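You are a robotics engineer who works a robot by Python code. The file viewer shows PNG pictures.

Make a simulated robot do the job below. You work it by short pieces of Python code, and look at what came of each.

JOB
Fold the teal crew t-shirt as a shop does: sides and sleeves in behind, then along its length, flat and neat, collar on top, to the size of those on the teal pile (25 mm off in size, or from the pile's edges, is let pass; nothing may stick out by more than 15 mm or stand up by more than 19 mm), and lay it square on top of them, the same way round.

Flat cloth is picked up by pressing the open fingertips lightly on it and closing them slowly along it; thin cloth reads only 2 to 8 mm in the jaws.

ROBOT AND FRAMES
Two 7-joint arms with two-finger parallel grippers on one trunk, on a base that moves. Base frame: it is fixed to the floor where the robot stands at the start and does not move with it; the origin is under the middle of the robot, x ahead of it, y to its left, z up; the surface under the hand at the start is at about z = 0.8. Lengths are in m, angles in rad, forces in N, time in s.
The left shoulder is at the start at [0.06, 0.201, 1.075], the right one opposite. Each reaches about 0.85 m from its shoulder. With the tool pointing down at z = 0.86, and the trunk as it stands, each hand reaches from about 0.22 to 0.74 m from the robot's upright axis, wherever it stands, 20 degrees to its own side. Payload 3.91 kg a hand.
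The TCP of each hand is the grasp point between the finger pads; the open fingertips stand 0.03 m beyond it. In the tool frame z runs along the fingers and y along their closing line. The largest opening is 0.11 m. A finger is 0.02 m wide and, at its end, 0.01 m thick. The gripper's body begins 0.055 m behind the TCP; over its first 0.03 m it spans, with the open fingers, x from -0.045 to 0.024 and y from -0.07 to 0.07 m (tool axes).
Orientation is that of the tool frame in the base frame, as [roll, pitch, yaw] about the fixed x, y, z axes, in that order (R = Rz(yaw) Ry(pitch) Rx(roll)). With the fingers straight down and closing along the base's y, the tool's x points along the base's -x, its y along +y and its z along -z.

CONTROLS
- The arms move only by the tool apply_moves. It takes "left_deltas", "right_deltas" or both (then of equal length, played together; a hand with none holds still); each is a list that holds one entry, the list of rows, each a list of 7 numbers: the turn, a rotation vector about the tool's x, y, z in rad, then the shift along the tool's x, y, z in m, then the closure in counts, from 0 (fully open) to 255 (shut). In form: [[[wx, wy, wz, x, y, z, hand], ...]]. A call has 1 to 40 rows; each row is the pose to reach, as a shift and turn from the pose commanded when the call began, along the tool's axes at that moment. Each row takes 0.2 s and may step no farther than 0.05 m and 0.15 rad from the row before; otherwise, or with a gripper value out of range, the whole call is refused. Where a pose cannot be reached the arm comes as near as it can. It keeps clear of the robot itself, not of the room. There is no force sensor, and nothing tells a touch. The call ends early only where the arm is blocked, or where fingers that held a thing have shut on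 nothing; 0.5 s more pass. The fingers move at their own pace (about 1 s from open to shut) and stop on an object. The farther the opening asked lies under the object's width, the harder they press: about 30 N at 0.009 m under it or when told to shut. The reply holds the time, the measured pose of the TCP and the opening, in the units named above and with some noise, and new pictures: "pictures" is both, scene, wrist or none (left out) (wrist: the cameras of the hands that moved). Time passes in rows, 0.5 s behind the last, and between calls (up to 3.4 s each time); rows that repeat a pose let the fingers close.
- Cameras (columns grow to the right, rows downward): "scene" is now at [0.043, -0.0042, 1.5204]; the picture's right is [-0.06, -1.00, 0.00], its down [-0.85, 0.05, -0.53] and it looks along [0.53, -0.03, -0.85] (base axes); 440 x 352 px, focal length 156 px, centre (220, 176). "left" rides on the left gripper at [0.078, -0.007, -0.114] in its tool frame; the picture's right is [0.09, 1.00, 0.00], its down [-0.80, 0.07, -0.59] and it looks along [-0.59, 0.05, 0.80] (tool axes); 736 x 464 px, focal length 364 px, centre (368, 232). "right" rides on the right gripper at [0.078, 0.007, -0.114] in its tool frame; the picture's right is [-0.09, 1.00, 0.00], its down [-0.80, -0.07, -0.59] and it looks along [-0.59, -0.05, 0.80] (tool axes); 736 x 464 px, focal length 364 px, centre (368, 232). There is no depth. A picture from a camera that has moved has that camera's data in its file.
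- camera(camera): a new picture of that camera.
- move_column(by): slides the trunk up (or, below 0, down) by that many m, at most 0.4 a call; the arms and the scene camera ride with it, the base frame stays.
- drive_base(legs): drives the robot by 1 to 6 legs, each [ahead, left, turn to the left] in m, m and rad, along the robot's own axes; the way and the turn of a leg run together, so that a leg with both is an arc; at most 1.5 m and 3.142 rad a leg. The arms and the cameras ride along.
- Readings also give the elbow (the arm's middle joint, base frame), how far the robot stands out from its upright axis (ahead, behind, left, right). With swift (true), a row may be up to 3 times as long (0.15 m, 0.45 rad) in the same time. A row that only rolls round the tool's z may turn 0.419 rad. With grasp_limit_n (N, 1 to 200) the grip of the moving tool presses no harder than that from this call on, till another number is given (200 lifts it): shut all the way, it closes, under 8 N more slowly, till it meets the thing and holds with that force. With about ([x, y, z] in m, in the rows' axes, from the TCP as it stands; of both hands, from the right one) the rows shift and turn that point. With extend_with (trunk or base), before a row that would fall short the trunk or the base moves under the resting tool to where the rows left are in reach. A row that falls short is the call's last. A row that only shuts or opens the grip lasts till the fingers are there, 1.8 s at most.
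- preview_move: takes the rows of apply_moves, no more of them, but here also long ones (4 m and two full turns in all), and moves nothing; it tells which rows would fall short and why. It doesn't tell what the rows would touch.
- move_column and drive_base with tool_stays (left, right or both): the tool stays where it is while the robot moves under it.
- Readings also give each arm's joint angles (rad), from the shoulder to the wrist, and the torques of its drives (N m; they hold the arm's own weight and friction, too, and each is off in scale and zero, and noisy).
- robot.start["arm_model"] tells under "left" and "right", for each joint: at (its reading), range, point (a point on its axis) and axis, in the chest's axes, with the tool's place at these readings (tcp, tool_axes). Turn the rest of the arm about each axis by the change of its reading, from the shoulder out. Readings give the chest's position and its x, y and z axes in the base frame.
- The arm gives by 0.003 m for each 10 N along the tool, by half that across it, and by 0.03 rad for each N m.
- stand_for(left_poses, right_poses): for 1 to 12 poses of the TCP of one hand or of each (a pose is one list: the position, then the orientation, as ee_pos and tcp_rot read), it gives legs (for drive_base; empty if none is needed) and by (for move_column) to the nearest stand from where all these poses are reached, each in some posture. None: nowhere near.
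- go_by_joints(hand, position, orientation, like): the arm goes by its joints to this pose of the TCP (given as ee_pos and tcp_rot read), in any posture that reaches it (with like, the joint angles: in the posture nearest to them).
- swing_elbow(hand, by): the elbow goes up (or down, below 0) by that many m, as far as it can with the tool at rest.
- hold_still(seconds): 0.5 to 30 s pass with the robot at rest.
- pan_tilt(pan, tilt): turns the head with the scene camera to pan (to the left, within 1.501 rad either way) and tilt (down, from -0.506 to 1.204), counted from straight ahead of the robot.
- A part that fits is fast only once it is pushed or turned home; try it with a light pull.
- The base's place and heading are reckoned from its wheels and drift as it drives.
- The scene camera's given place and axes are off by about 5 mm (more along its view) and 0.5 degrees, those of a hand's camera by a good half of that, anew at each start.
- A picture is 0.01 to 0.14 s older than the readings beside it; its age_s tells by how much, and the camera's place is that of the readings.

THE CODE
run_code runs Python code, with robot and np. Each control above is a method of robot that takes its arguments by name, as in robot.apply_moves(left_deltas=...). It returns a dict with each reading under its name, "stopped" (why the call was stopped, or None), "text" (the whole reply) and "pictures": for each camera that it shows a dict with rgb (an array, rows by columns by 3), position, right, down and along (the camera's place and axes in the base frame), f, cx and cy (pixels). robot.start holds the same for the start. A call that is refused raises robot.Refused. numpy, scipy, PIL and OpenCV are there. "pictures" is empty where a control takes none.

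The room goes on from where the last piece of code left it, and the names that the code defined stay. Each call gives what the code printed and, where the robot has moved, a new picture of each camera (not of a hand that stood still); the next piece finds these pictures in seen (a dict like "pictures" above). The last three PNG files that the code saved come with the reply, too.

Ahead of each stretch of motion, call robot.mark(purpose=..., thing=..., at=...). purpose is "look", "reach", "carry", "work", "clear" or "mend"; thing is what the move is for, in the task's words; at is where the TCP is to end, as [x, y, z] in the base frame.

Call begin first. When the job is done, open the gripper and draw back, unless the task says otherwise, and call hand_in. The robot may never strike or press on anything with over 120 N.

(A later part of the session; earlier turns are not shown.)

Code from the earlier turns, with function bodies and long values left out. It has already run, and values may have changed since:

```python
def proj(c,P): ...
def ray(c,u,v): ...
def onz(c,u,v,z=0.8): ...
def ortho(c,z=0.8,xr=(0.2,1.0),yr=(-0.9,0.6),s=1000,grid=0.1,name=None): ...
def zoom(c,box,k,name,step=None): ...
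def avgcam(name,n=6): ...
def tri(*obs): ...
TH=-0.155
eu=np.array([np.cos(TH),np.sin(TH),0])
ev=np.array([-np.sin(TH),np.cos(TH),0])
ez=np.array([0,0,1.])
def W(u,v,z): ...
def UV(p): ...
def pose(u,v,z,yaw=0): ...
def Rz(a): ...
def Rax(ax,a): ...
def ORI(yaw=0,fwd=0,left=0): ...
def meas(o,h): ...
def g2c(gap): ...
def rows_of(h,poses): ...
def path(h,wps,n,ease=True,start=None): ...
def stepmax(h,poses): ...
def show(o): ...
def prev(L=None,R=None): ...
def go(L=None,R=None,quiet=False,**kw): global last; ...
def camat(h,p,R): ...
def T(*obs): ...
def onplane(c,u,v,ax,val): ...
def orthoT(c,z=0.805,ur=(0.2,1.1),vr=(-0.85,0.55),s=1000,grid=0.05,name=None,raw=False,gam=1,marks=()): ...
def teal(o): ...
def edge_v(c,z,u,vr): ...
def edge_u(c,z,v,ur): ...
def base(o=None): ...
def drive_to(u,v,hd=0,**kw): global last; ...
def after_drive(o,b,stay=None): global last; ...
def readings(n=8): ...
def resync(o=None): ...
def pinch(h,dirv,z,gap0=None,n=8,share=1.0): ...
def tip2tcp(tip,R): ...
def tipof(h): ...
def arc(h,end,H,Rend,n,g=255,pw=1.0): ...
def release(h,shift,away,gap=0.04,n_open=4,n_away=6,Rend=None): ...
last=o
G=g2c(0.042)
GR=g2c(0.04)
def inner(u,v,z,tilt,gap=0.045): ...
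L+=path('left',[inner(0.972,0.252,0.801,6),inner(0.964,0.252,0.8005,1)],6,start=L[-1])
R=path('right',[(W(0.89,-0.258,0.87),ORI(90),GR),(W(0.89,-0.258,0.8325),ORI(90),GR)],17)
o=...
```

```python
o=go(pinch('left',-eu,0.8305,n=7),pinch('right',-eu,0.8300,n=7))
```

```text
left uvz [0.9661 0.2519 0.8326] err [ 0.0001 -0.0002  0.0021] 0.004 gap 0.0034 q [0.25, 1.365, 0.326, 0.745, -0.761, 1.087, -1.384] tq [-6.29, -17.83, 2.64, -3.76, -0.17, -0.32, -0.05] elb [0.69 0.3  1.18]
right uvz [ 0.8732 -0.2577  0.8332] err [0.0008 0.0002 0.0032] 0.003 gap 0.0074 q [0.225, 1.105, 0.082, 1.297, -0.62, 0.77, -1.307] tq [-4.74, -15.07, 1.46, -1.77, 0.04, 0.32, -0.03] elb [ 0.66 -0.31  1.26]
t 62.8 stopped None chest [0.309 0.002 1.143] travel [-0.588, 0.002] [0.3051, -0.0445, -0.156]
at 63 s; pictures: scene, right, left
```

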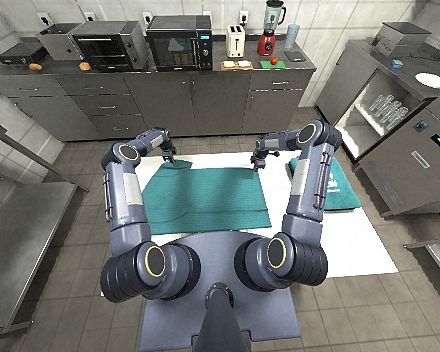

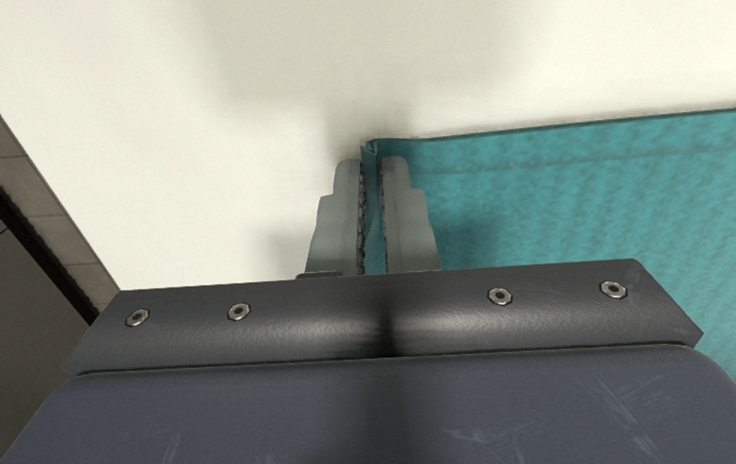

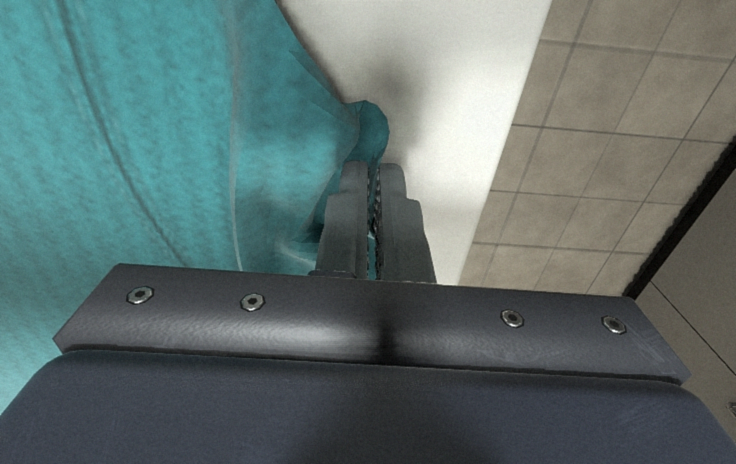

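```python
n=22
L=arc('left',W(0.606,0.252,0.828),0.160,ORI(-90,fwd=22),n)
R=arc('right',W(0.724,-0.258,0.820),0.049,ORI(90,fwd=32),n)
for a,b in list(zip(L,R))[::2]:
    ta=UV(a[0]+0.03*a[1][:,2]);tb=UV(b[0]+0.03*b[1][:,2]); print(ta.round(3),tb.round(3),round(np.hypot(ta[0]-0.798,ta[2]-0.803),3),round(np.hypot(tb[0]-0.798,tb[2]-0.803),3),round(np.linalg.norm(ta-tb),3))
o=prev(L,R)
if 'every row' in o['text']:
    robot.mark(purpose='work',thing='fold the far side and sleeve of the t-shirt in',at=[float(x) for x in L[-1][0]])
    o=go(L,R)
    S=avgcam('scene',3); orthoT(S,0.80,(0.45,1.05),(-0.35,0.55),1500,name='c.png')
    L4=avgcam('left',3);R4=avgcam('right',3)
    orthoT(L4,0.811,(0.5,0.88),(0.05,0.4),2500,grid=0.02,name='a.png');orthoT(R4,0.811,(0.55,0.88),(-0.35,-0.0),2500,grid=0.02,name='b.png')
```

```text
[0.961 0.252 0.816] [ 0.87  -0.258  0.805] 0.164 0.072 0.518
[0.945 0.252 0.852] [ 0.864 -0.258  0.816] 0.155 0.067 0.518
[0.92  0.252 0.892] [ 0.853 -0.258  0.83 ] 0.151 0.061 0.518
[0.884 0.252 0.931] [ 0.839 -0.258  0.843] 0.154 0.057 0.52
[0.838 0.252 0.961] [ 0.82  -0.258  0.853] 0.163 0.055 0.522
[0.786 0.252 0.974] [ 0.798 -0.258  0.859] 0.172 0.056 0.523
[0.734 0.252 0.969] [ 0.777 -0.258  0.859] 0.177 0.06 0.523
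[0.688 0.252 0.946] [ 0.758 -0.258  0.853] 0.18 0.064 0.523
[0.652 0.252 0.912] [ 0.743 -0.258  0.844] 0.182 0.069 0.522
[0.627 0.252 0.876] [ 0.733 -0.258  0.834] 0.186 0.072 0.522
[0.611 0.252 0.842] [ 0.726 -0.258  0.824] 0.191 0.075 0.523
L step (np.float64(0.028), 0.02)
R step (np.float64(0.012), 0.031)
every row is in reach
left uvz [0.5945 0.252  0.8562] err [-0.0002  0.      0.0004] 0.003 gap 0.0031 q [0.787, 0.867, 0.307, 2.573, -2.789, 0.836, 0.543] tq [-3.47, -11.76, 2.51, 2.3, -0.29, 0.03, -0.1] elb [0.55 0.45 1.29]
right uvz [ 0.7081 -0.2573  0.8456] err [0.0001 0.0007 0.0002] 0.004 gap 0.004 q [-0.337, 1.152, -0.801, 2.292, -0.463, -0.824, -1.086] tq [-4.7, -12.12, -1.81, 0.74, 0.28, -0.6, -0.06] elb [ 0.66 -0.15  1.31]
t 67.6 stopped None chest [0.308 0.003 1.143] travel [-0.588, 0.002] [0.3051, -0.0445, -0.156]
at 68 s; pictures: scene, right, left, c.png, a.png, b.png
```

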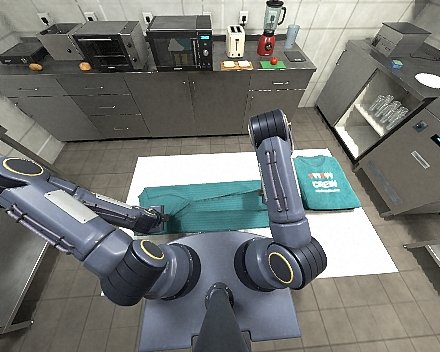

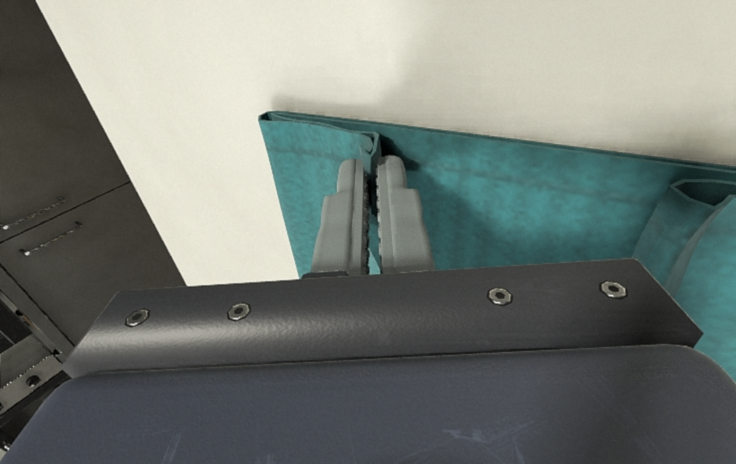

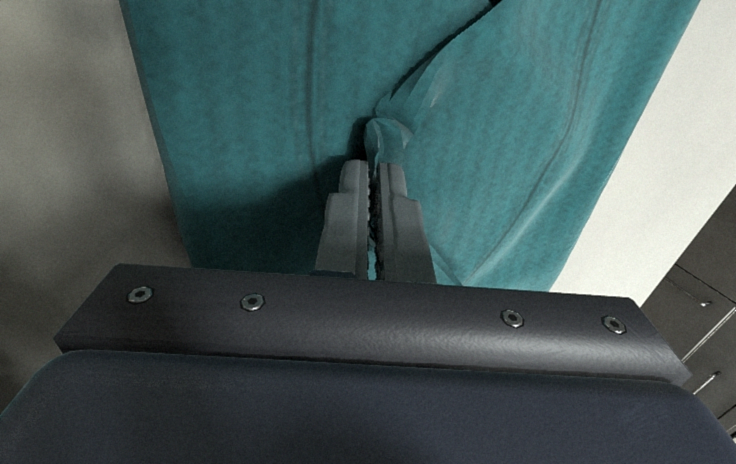

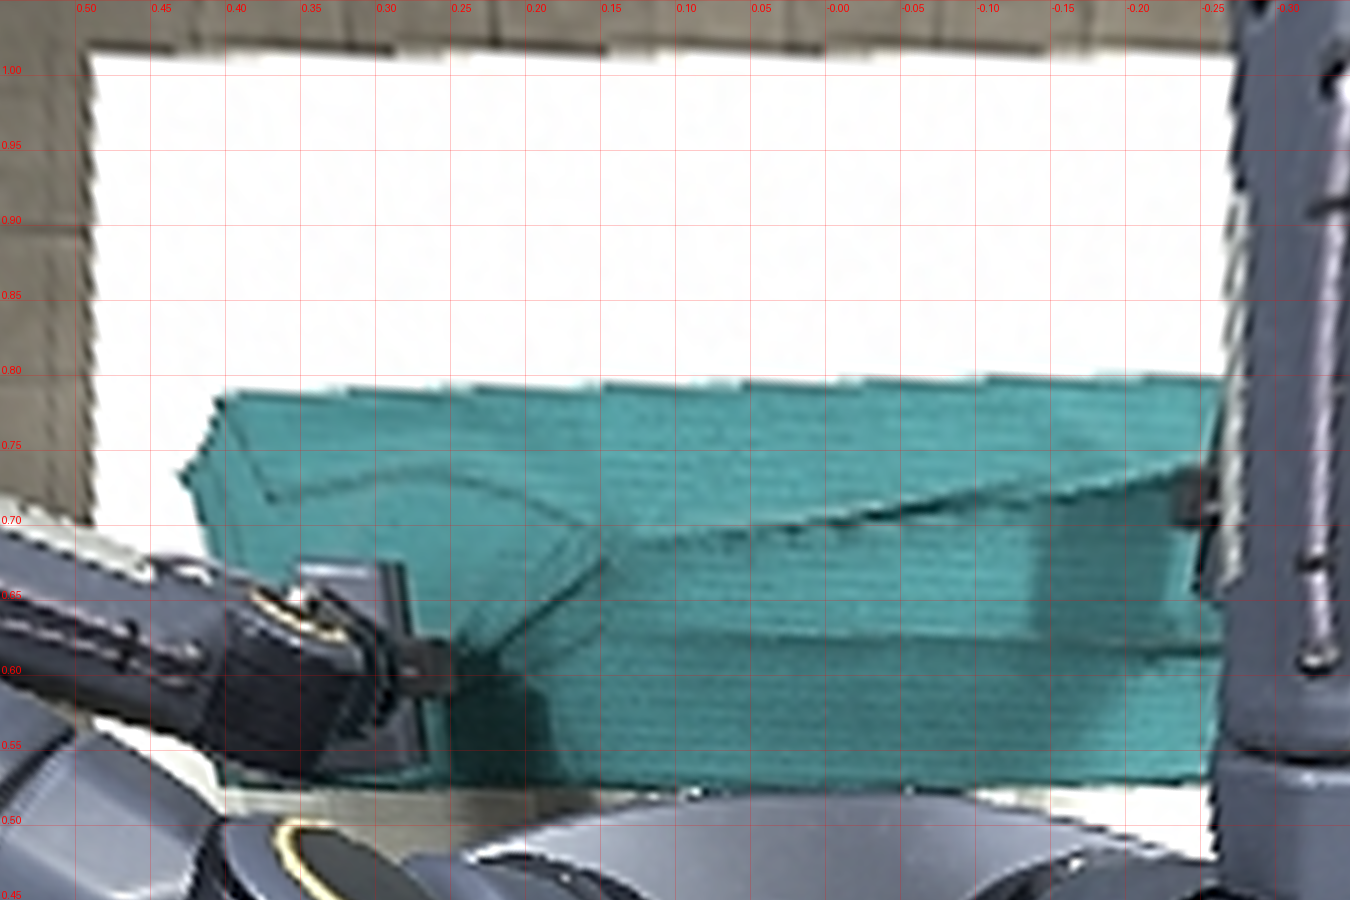

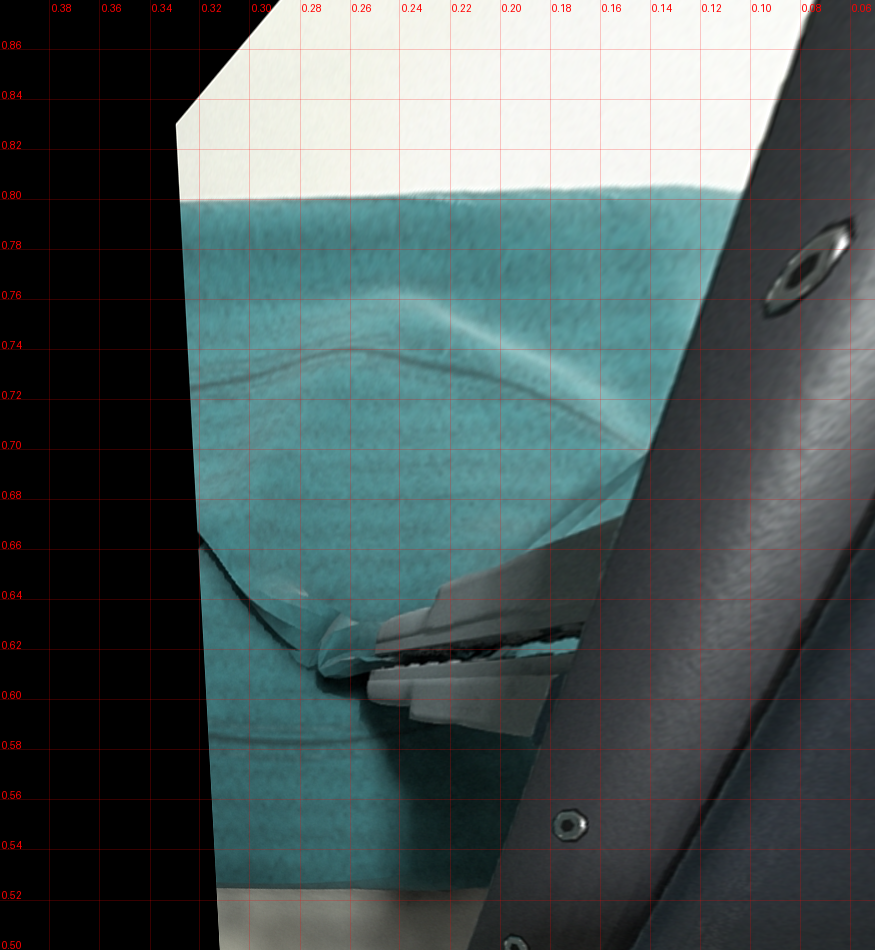

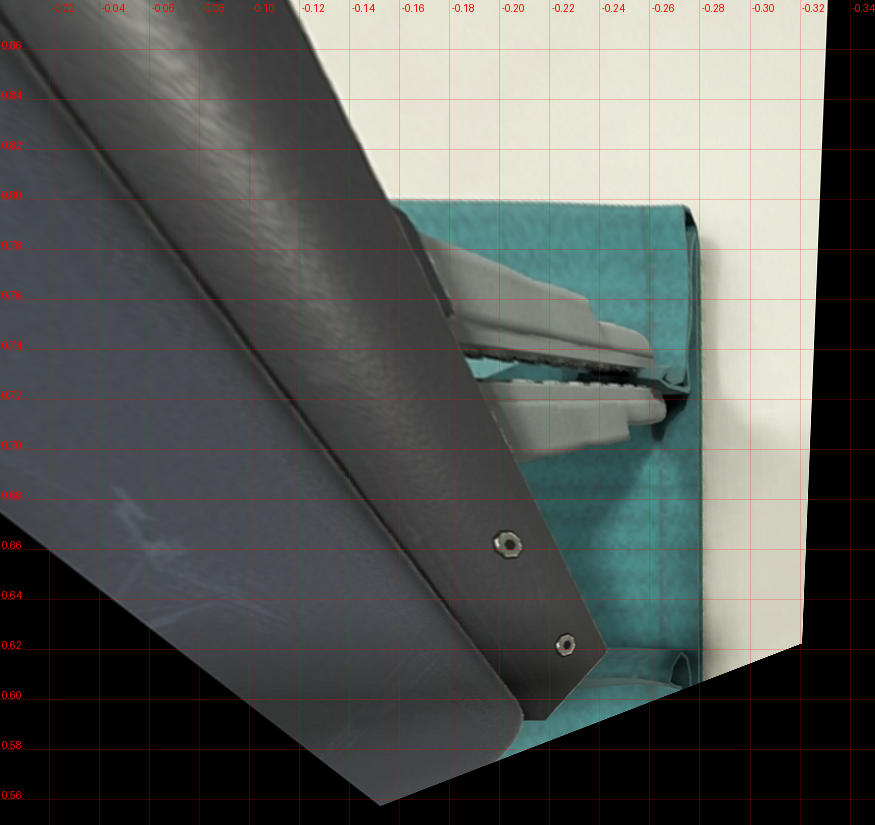

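```python
L=release('left',W(0.0,0,-0.002),W(0.012,0.01,0.10),Rend=ORI(-90,fwd=8))[1:]
R=release('right',W(-0.001,0,0.0),W(-0.035,0,0.10),Rend=ORI(90,fwd=8))[1:]
o=prev(L,R)
if 'every row' in o['text']:
    robot.mark(purpose='clear',thing='far side of the t-shirt',at=[float(x) for x in L[-1][0]])
    o=go(L,R)
    S=avgcam('scene',3); orthoT(S,0.80,(0.45,1.05),(-0.35,0.55),1500,name='c.png')
    La=avgcam('left',4);Ra=avgcam('right',4)
    orthoT(La,0.811,(0.5,0.88),(0.05,0.4),2500,grid=0.02,name='a.png');orthoT(Ra,0.811,(0.5,0.88),(-0.35,-0.0),2500,grid=0.02,name='b.png')
```

```text
L step (np.float64(0.021), 0.05)
R step (np.float64(0.022), 0.086)
every row is in reach
left uvz [0.6073 0.2618 0.9542] err [ 0.0005 -0.0003  0.0004] 0.003 gap 0.0403 q [0.314, 0.3, 0.089, 2.459, -1.143, 0.361, -0.749] tq [-2.14, -8.57, 2.28, -1.45, -0.11, -0.24, -0.08] elb [0.46 0.34 1.44]
right uvz [ 0.672  -0.2579  0.9456] err [-0.0001  0.0002  0.0002] 0.002 gap 0.04 q [0.079, 0.442, -0.129, 2.248, -0.824, 0.353, -1.021] tq [-3.19, -10.5, 1.33, -1.89, -0.02, -0.15, -0.03] elb [ 0.51 -0.32  1.43]
t 71.8 stopped None chest [0.308 0.002 1.143] travel [-0.588, 0.002] [0.305, -0.0445, -0.156]
at 72 s; pictures: scene, right, left, c.png, a.png, b.png
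```

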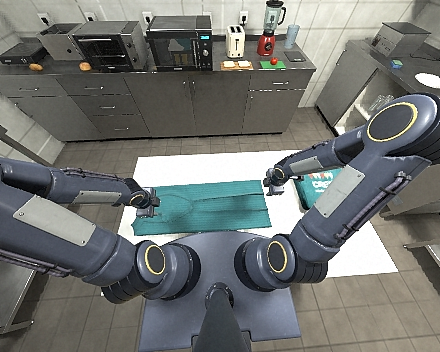

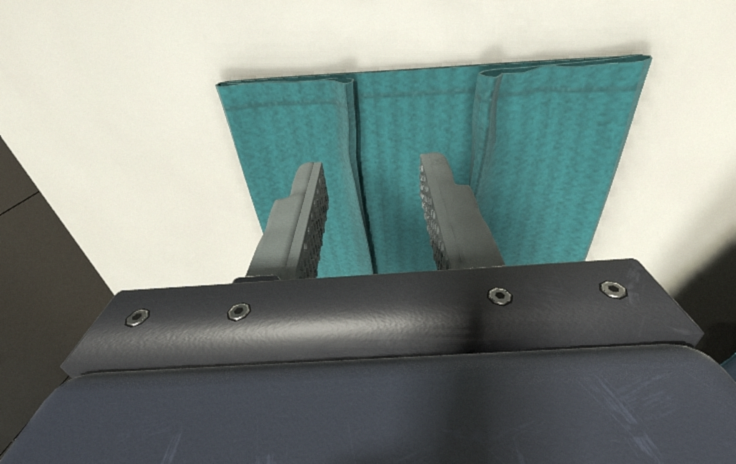

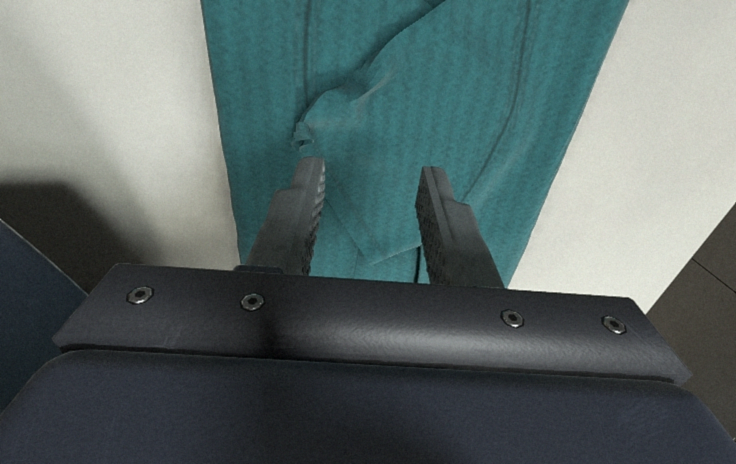

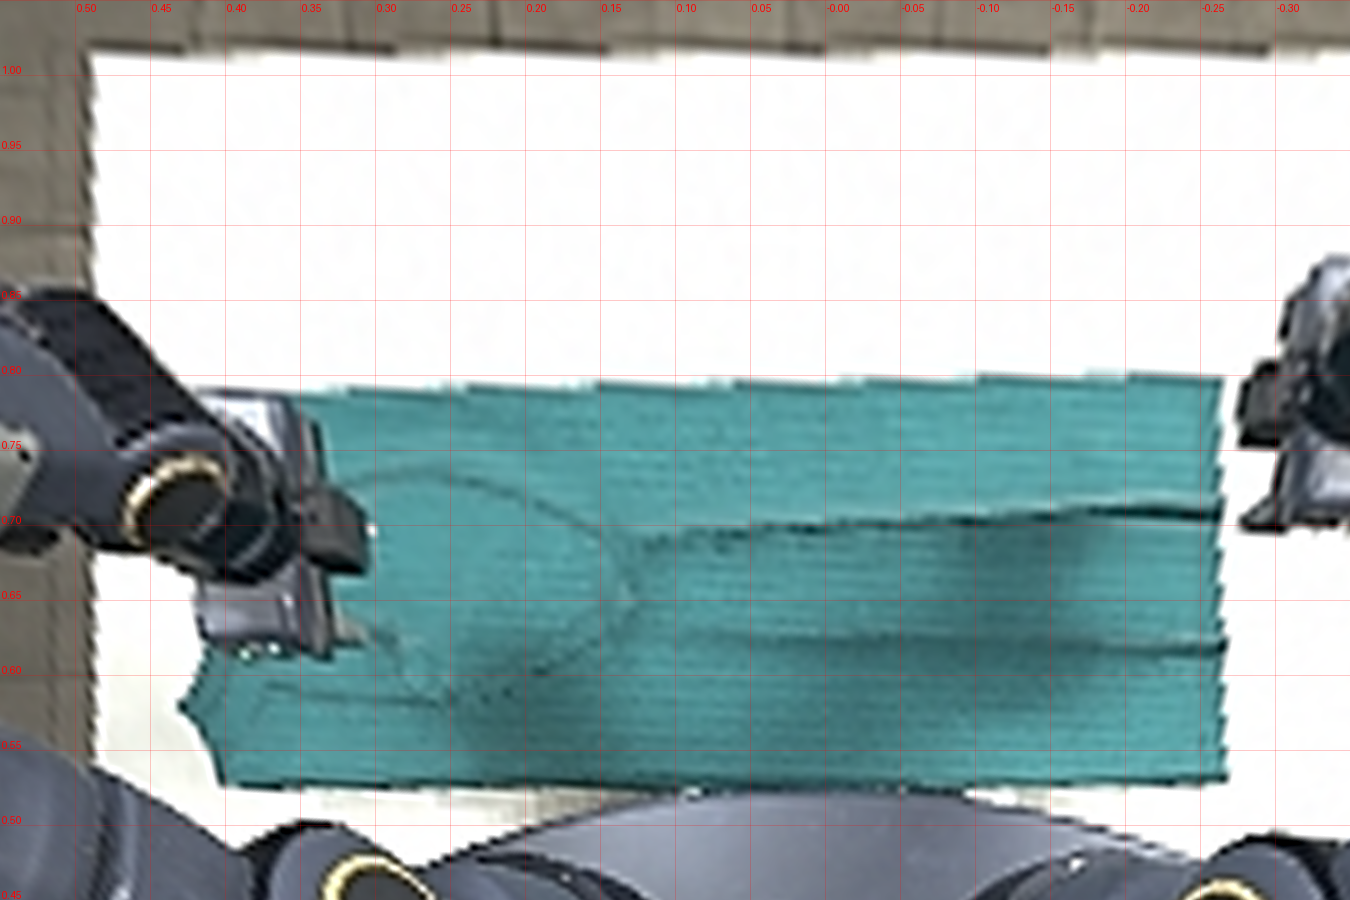

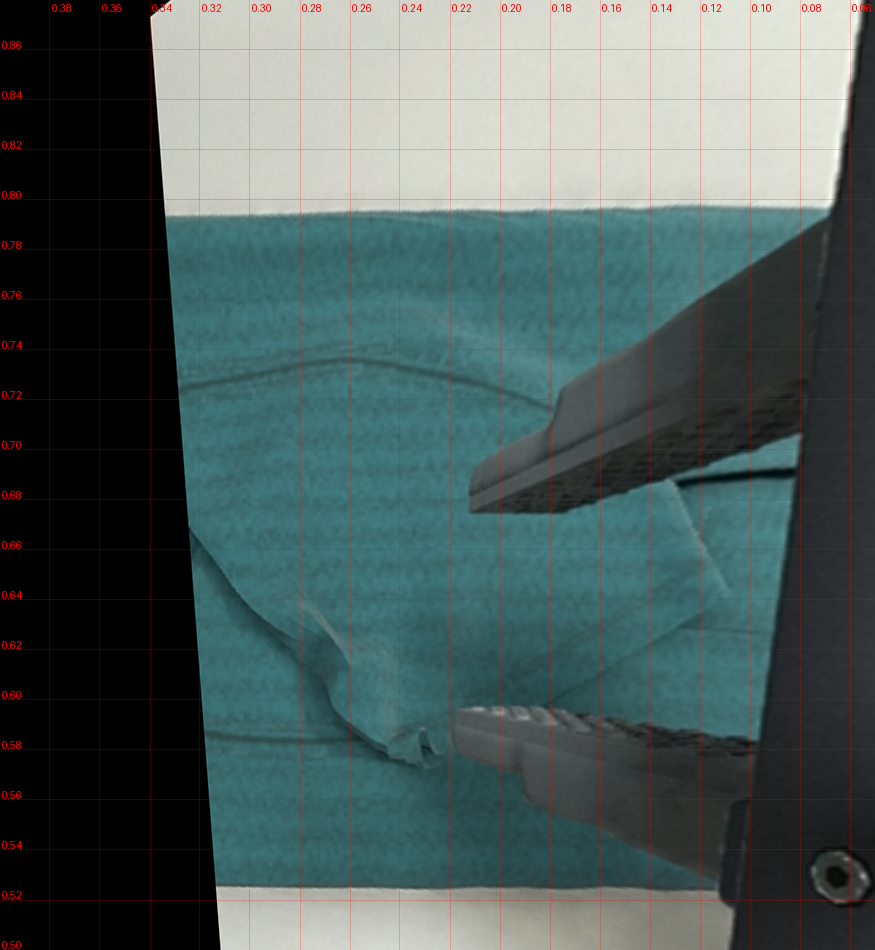

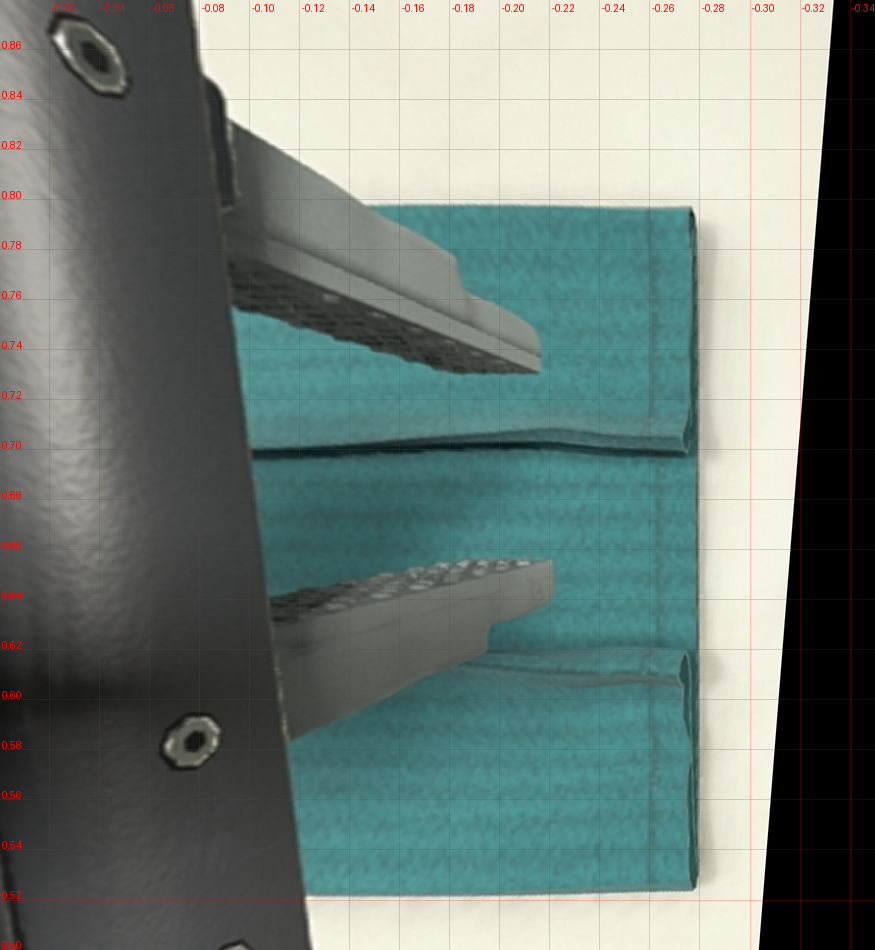

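```python
zoom(La,(260,20,460,280),5,'a.png',100)
zoom(Ra,(200,40,660,140),3,'b.png',100)
orthoT(S,0.853,(0.5,1.0),(-0.85,-0.35),1500,name='c.png')
```

```text
at 72 s; pictures: a.png, b.png, c.png
```

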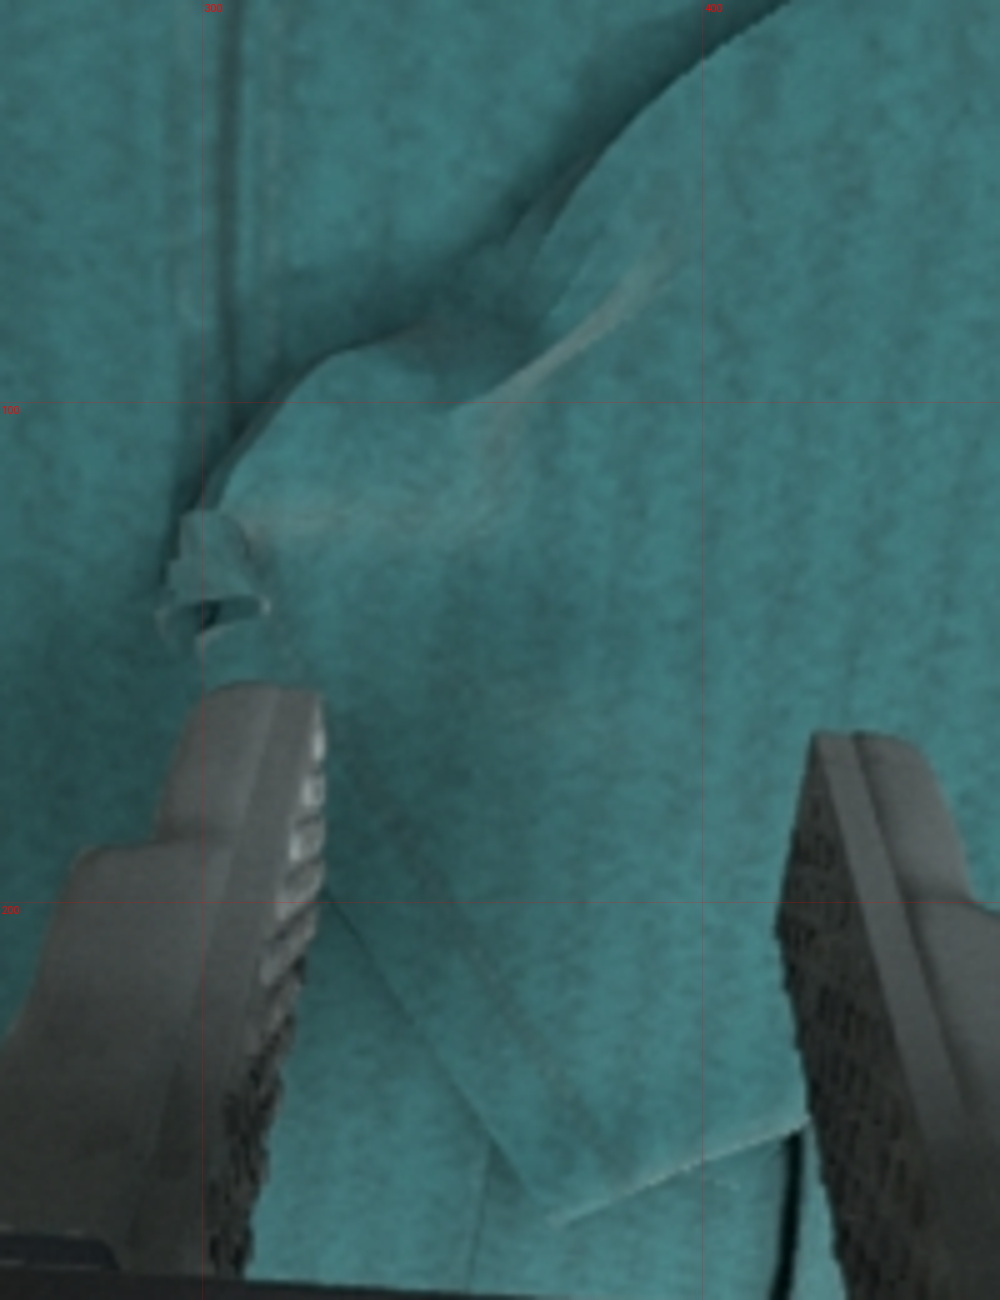

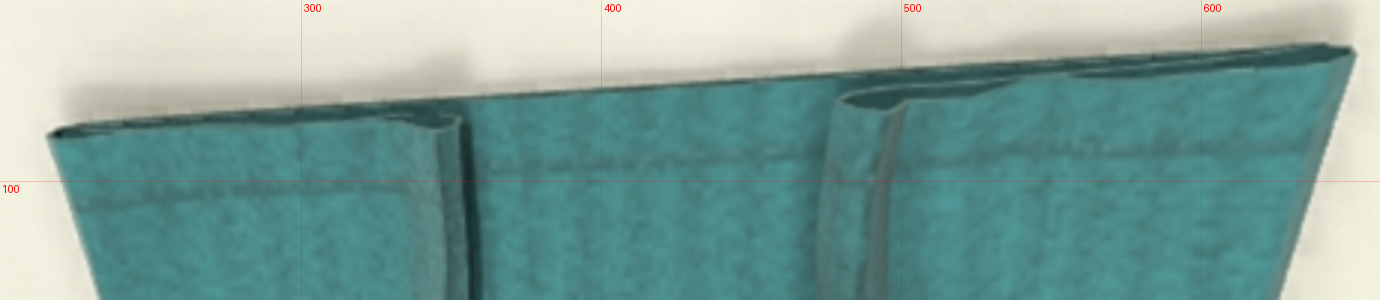

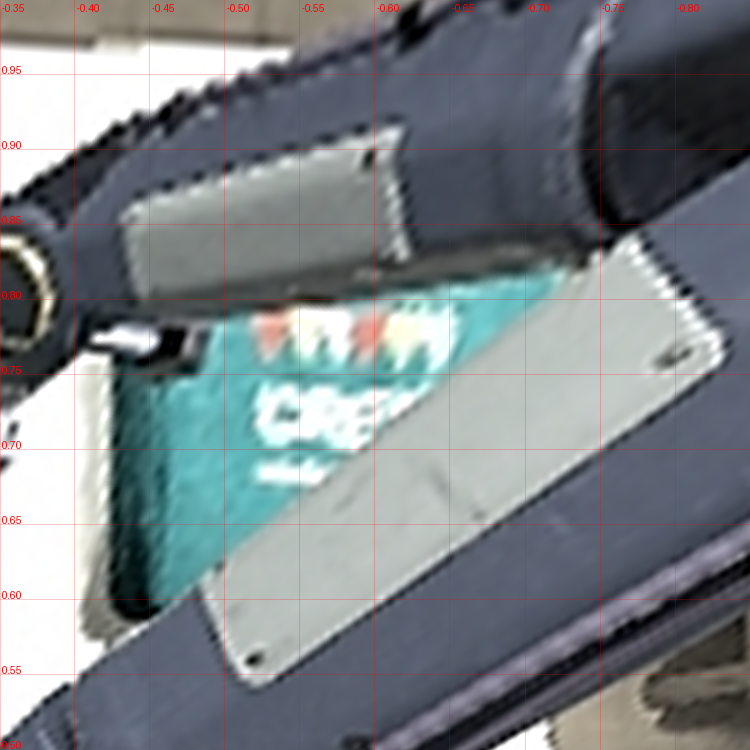

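```python
G=g2c(0.04)
L=path('left',[(W(0.655,0.255,0.875),ORI(-90),G),(W(0.655,0.252,0.844),ORI(-90),G),(W(0.63,0.248,0.8415),ORI(-90),G),(W(0.575,0.245,0.841),ORI(-90),G),(W(0.565,0.245,0.865),ORI(-90),G),(W(0.62,0.22,0.94),ORI(-100),G)],20)
o=prev(L)
if 'every row' in o['text']:
    robot.mark(purpose='work',thing='smooth the tip of the far sleeve',at=[float(x) for x in W(0.575,0.245,0.841)])
    o=go(L)
    Lb=avgcam('left',4)
    orthoT(Lb,0.811,(0.5,0.88),(0.0,0.35),2500,grid=0.02,name='a.png')
```

```text
L step (np.float64(0.023), 0.032)
every row is in reach
left uvz [0.6187 0.2199 0.9407] err [-0.0013  0.0002  0.0007] 0.005 gap 0.0403 q [0.126, 0.461, 0.077, 2.351, -0.918, 0.489, -0.944] tq [-3.04, -9.6, 2.25, -1.72, -0.11, -0.3, -0.09] elb [0.51 0.33 1.42]
right uvz [ 0.6713 -0.2582  0.9456] err [-0.0008 -0.      0.0002] 0.002 gap 0.04 q [0.077, 0.443, -0.133, 2.25, -0.826, 0.347, -1.019] tq [-3.46, -10.3, 1.45, -2.1, -0.03, -0.09, 0.0] elb [ 0.51 -0.31  1.43]
t 76.3 stopped None chest [0.308 0.002 1.144] travel [-0.588, 0.002] [0.3051, -0.0445, -0.156]
at 76 s; pictures: scene, left, a.png
```

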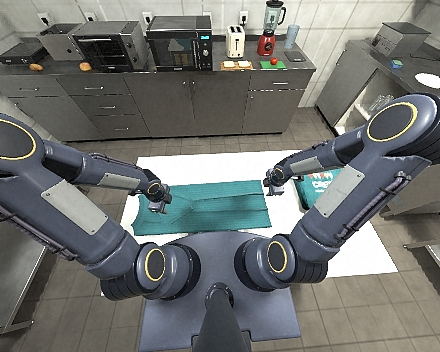

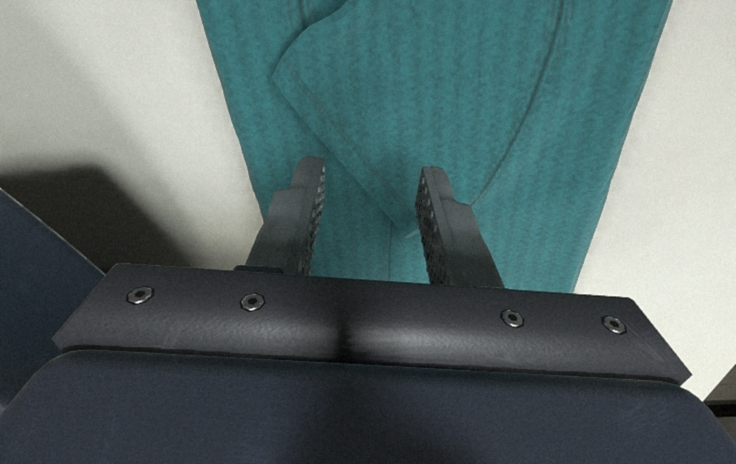

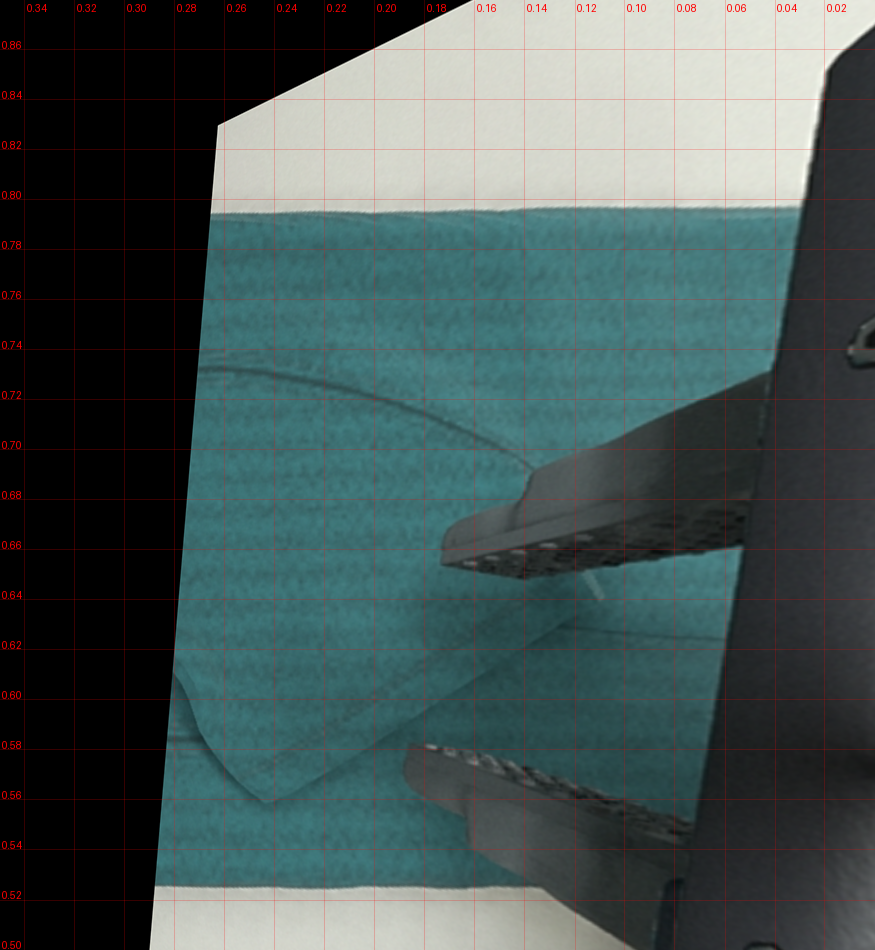

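```python
def chestpose(o=None):
    o=o or last; b=base(o); return np.array([b[0],b[1],0]),b[2]
def emul(stand,pose):
    u,v,hd=stand; c,th=chestpose(); M=Rz(th-(TH+np.radians(hd)))
    return (c+M@(pose[0]-W(u,v,0)),M@pose[1],pose[2])
def TP(u,v,z,yaw,fwd=0,left=0,g=255):
    R=ORI(yaw,fwd,left); return (tip2tcp(W(u,v,z),R),R,g)
def prev_seq(seq):
    L=[emul(st,l) for st,l,r in seq];R=[emul(st,r) for st,l,r in seq]
    o=robot.preview_move(left_deltas=[rows_of('left',L)],right_deltas=[rows_of('right',R)]); print(o['text']); return o
uL,uR=0.759,0.561
A=(0.24,-0.14,-5);B=(0.24,0.11,5)
seq=[(A,TP(0.72,-0.1,0.92,-140),TP(0.57,-0.3,0.90,45)),
 (A,TP(uL,-0.258,0.86,-180,0,7),TP(uR,-0.258,0.86,0,0,7)),
 (A,TP(uL,-0.258,0.80,-180,0,7),TP(uR,-0.258,0.80,0,0,7)),
 (A,TP(uL,-0.24,0.80,-180,0,16),TP(uR,-0.24,0.80,0,0,16)),
 (A,TP(uL,-0.15,0.95,-180,0,10),TP(uR,-0.15,0.95,0,0,10)),
 (A,TP(uL,-0.05,1.02,-180,0,0),TP(uR,-0.05,1.02,0,0,0)),
 (B,TP(uL,0.19,1.02,-180,0,0),TP(uR,0.19,1.02,0,0,0)),
 (B,TP(uL,0.30,0.93,-180,0,-15),TP(uR,0.30,0.93,0,0,-15)),
 (B,TP(uL,0.36,0.83,-180,0,-25),TP(uR,0.36,0.83,0,0,-25)),
 (B,TP(uL,0.42,0.82,-180,0,-5),TP(uR,0.42,0.82,0,0,-5)),
 (B,TP(uL,0.385,0.80,-180,0,-12),TP(uR,0.385,0.80,0,0,-12)),
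 (B,TP(uL,0.36,0.81,-180,0,-22),TP(uR,0.36,0.81,0,0,-22)),
 (B,TP(uL,0.25,0.92,-180,0,10),TP(uR,0.25,0.92,0,0,10)),
 (B,TP(uL,0.05,0.92,-180,0,30),TP(uR,0.05,0.92,0,0,30)),
]
o=prev_seq(seq); print([k for k in o])
```

```text
every row is in reach
['stopped', 'text', 'every row is in reach', 'pictures']
at 76 s; pictures: scene
```

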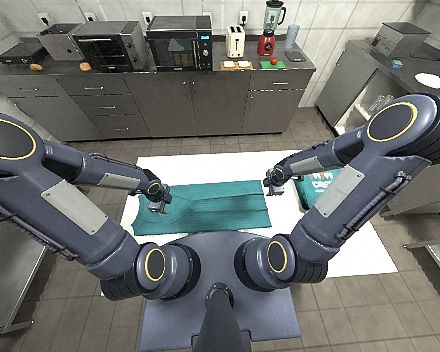

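```python
robot.mark(purpose='reach',thing='hem of the t-shirt, both corners',at=[float(x) for x in W(uL,-0.258,0.83)])
o=drive_to(*A); resync()
G=g2c(0.046)
L=path('left',[TP(0.72,-0.13,0.895,-150,0,3,G),TP(uL,-0.258,0.838,-180,0,7,G)],18)
R=path('right',[TP(0.562,-0.33,0.89,40,0,3,G),TP(uR,-0.258,0.838,0,0,7,G)],18)
o=prev(L,R)
if 'every row' in o['text']:
    o=go(L,R)
    Lc=avgcam('left',3);Rc=avgcam('right',3)
    orthoT(Lc,0.805,(0.6,0.86),(-0.36,-0.14),3500,grid=0.02,name='a.png');orthoT(Rc,0.805,(0.46,0.72),(-0.36,-0.14),3500,grid=0.02,name='b.png')
```

```text
left uvz [0.5684 0.0557 0.9405] err [-0.0005 -0.0016  0.0005] 0.004 gap 0.0403 q [0.126, 0.463, 0.075, 2.349, -0.922, 0.485, -0.942] tq [-3.53, -9.52, 2.09, -1.61, -0.13, -0.21, -0.05] elb [0.47 0.17 1.42]
right uvz [ 0.5792 -0.4248  0.9456] err [-0.0014 -0.0013  0.0002] 0.003 gap 0.04 q [0.077, 0.443, -0.133, 2.25, -0.826, 0.347, -1.019] tq [-3.38, -10.4, 1.61, -2.19, -0.02, -0.16, -0.05] elb [ 0.41 -0.47  1.43]
t 78.0 stopped None chest [ 0.24  -0.134  1.144] travel [-0.588, 0.002] [0.2165, -0.168, -0.24]
L step (np.float64(0.026), 0.092)
R step (np.float64(0.012), 0.105)
every row is in reach
left uvz [ 0.7587 -0.2622  0.8678] err [-0.0004 -0.0005  0.    ] 0.003 gap 0.0462 q [-0.318, 1.431, 0.41, 1.026, -0.929, 1.173, -2.042] tq [-6.29, -18.59, 3.96, -3.9, -0.18, -0.19, -0.02] elb [ 0.62 -0.05  1.22]
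right uvz [ 0.5617 -0.2615  0.8681] err [0.0007 0.     0.0003] 0.006 gap 0.0462 q [-0.422, 0.897, -0.271, 2.211, -0.126, 0.115, 0.284] tq [-3.56, -11.47, 0.97, -0.72, -0.08, 0.18, -0.08] elb [ 0.52 -0.33  1.38]
t 82.1 stopped None chest [ 0.241 -0.134  1.144] travel [-0.588, 0.002] [0.2166, -0.1679, -0.24]
at 82 s; pictures: scene, right, left, a.png, b.png
```

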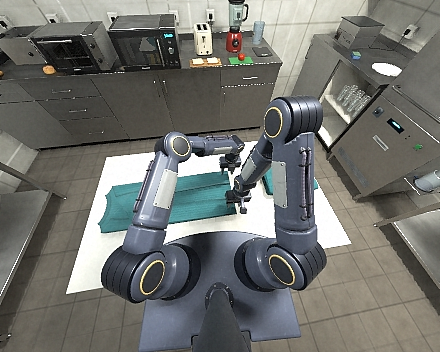

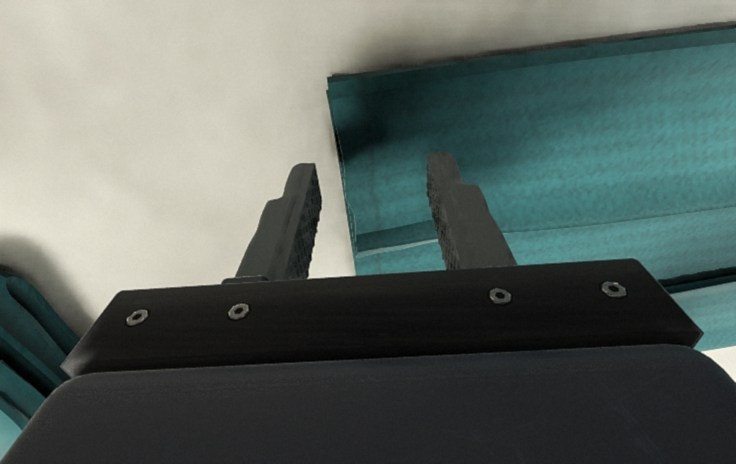

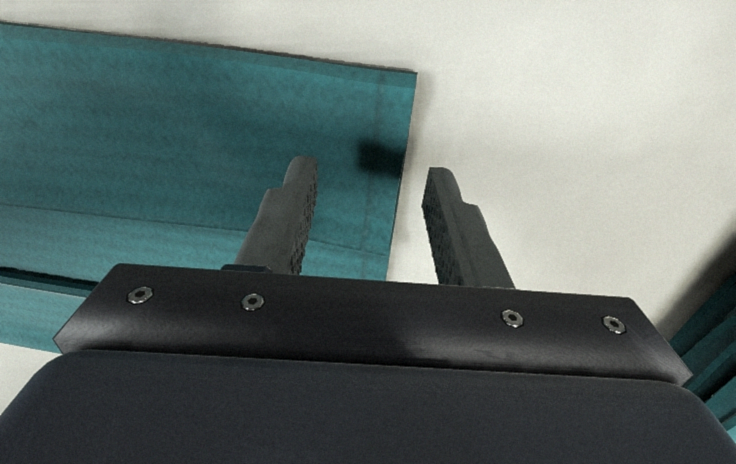

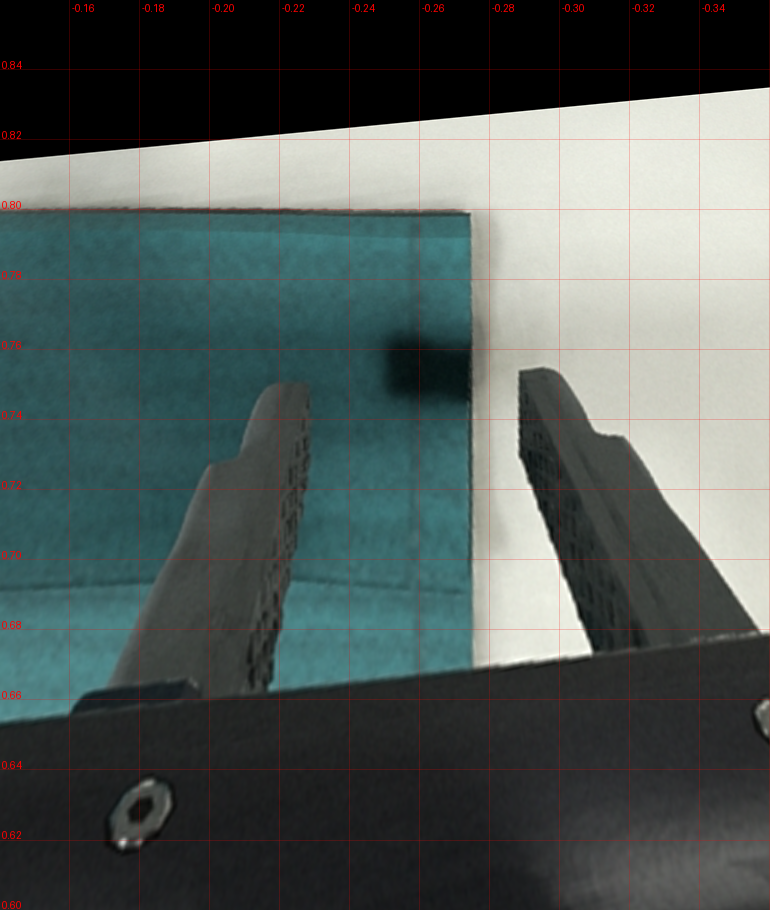

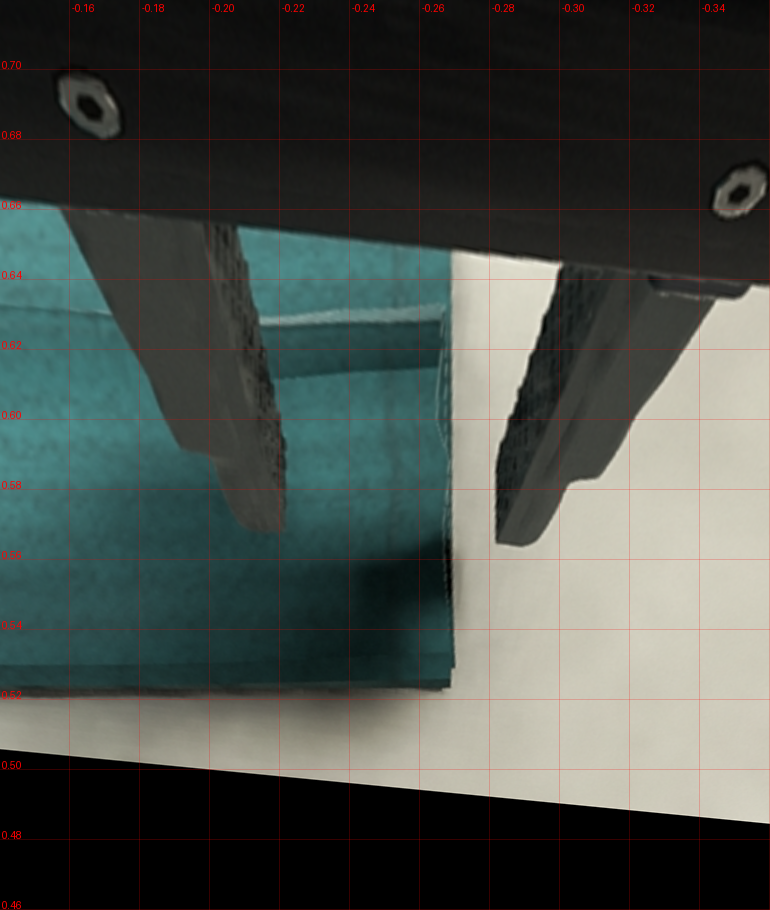

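```python
def edgepose(inner_xy,dirv,yaw,gap,z_in,z_out,dmax,lift=0,g=None):
    "inner pad's edge at inner_xy; dirv points from the outer finger to the inner one"
    d=min(np.arcsin(min((z_in-z_out)/max(gap,1e-3),1)),np.radians(dmax))
    R=Rax(np.cross(dirv,ez),d)@ORI(yaw)
    y=np.cos(d)*dirv+np.sin(d)*ez
    assert abs(abs(R[:,1]@y)-1)<1e-3,(R[:,1],y)
    tip=np.array([inner_xy[0],inner_xy[1],z_in+lift])-y*max(gap,0.008)/2
    return (tip2tcp(tip,R),R,g2c(gap) if g is None else g)
def edgepinch(h,inner_xy,dirv,yaw,gap0,z_in,z_out,dmax,n=8,napp=5):
    out=path(h,[edgepose(inner_xy,dirv,yaw,gap0,z_in,z_out,dmax,0.015),edgepose(inner_xy,dirv,yaw,gap0,z_in,z_out,dmax)],napp)
    for i in range(1,n+1): out.append(edgepose(inner_xy,dirv,yaw,gap0*(1-i/n),z_in,z_out,dmax))
    return out+[out[-1]]*2
uL,uR=0.761,0.561
L=edgepinch('left',W(uL,-0.230,0),ev,-180,0.046,0.804,0.7985,15)
R=edgepinch('right',W(uR,-0.230,0),ev,0,0.046,0.804,0.7985,15)
for p in L: print(UV(p[0]+0.03*p[1][:,2]).round(4),UV(p[1][:,2]).round(2),round(p[2]))
o=prev(L,R)
if 'every row' in o['text']:
    o=go(L,R)
```

```text
[ 0.7598 -0.256   0.8325] [ 0.    0.12 -0.99] 148
[ 0.7607 -0.2537  0.8245] [ 0.    0.12 -0.99] 148
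[ 0.761  -0.2528  0.8153] [-0.    0.12 -0.99] 148
[ 0.761  -0.2528  0.807 ] [-0.    0.12 -0.99] 148
[ 0.761  -0.2528  0.8012] [-0.    0.12 -0.99] 148
[ 0.761  -0.2499  0.8012] [-0.    0.14 -0.99] 162
[ 0.761  -0.247   0.8012] [-0.    0.16 -0.99] 175
[ 0.761  -0.2441  0.8012] [ 0.    0.19 -0.98] 188
[ 0.761  -0.2412  0.8012] [-0.    0.24 -0.97] 202
[ 0.761  -0.2383  0.8018] [-0.    0.26 -0.97] 215
[ 0.761  -0.2356  0.8025] [-0.    0.26 -0.97] 228
[ 0.761  -0.2339  0.803 ] [-0.    0.26 -0.97] 242
[ 0.761  -0.2339  0.803 ] [-0.    0.26 -0.97] 255
[ 0.761  -0.2339  0.803 ] [-0.    0.26 -0.97] 255
[ 0.761  -0.2339  0.803 ] [-0.    0.26 -0.97] 255
L step (np.float64(0.009), 0.049)
R step (np.float64(0.009), 0.049)
every row is in reach
left uvz [ 0.7614 -0.2424  0.8331] err [ 0.0003 -0.0008  0.0012] 0.005 gap 0.0077 q [-0.349, 1.529, 0.335, 0.93, -0.949, 1.246, -2.049] tq [-5.27, -16.76, 2.62, -2.87, -0.19, -0.08, -0.07] elb [ 0.62 -0.07  1.2 ]
right uvz [ 0.5616 -0.2409  0.8331] err [0.0007 0.0006 0.0012] 0.004 gap 0.0077 q [-0.188, 1.004, -0.098, 2.171, -0.171, 0.002, 0.223] tq [-4.14, -11.46, 1.56, 0.06, 0.0, 0.0, -0.03] elb [ 0.56 -0.38  1.33]
t 90.3 stopped None chest [ 0.24  -0.135  1.144] travel [-0.588, 0.002] [0.2166, -0.1679, -0.24]
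at 90 s; pictures: scene, right, left
```

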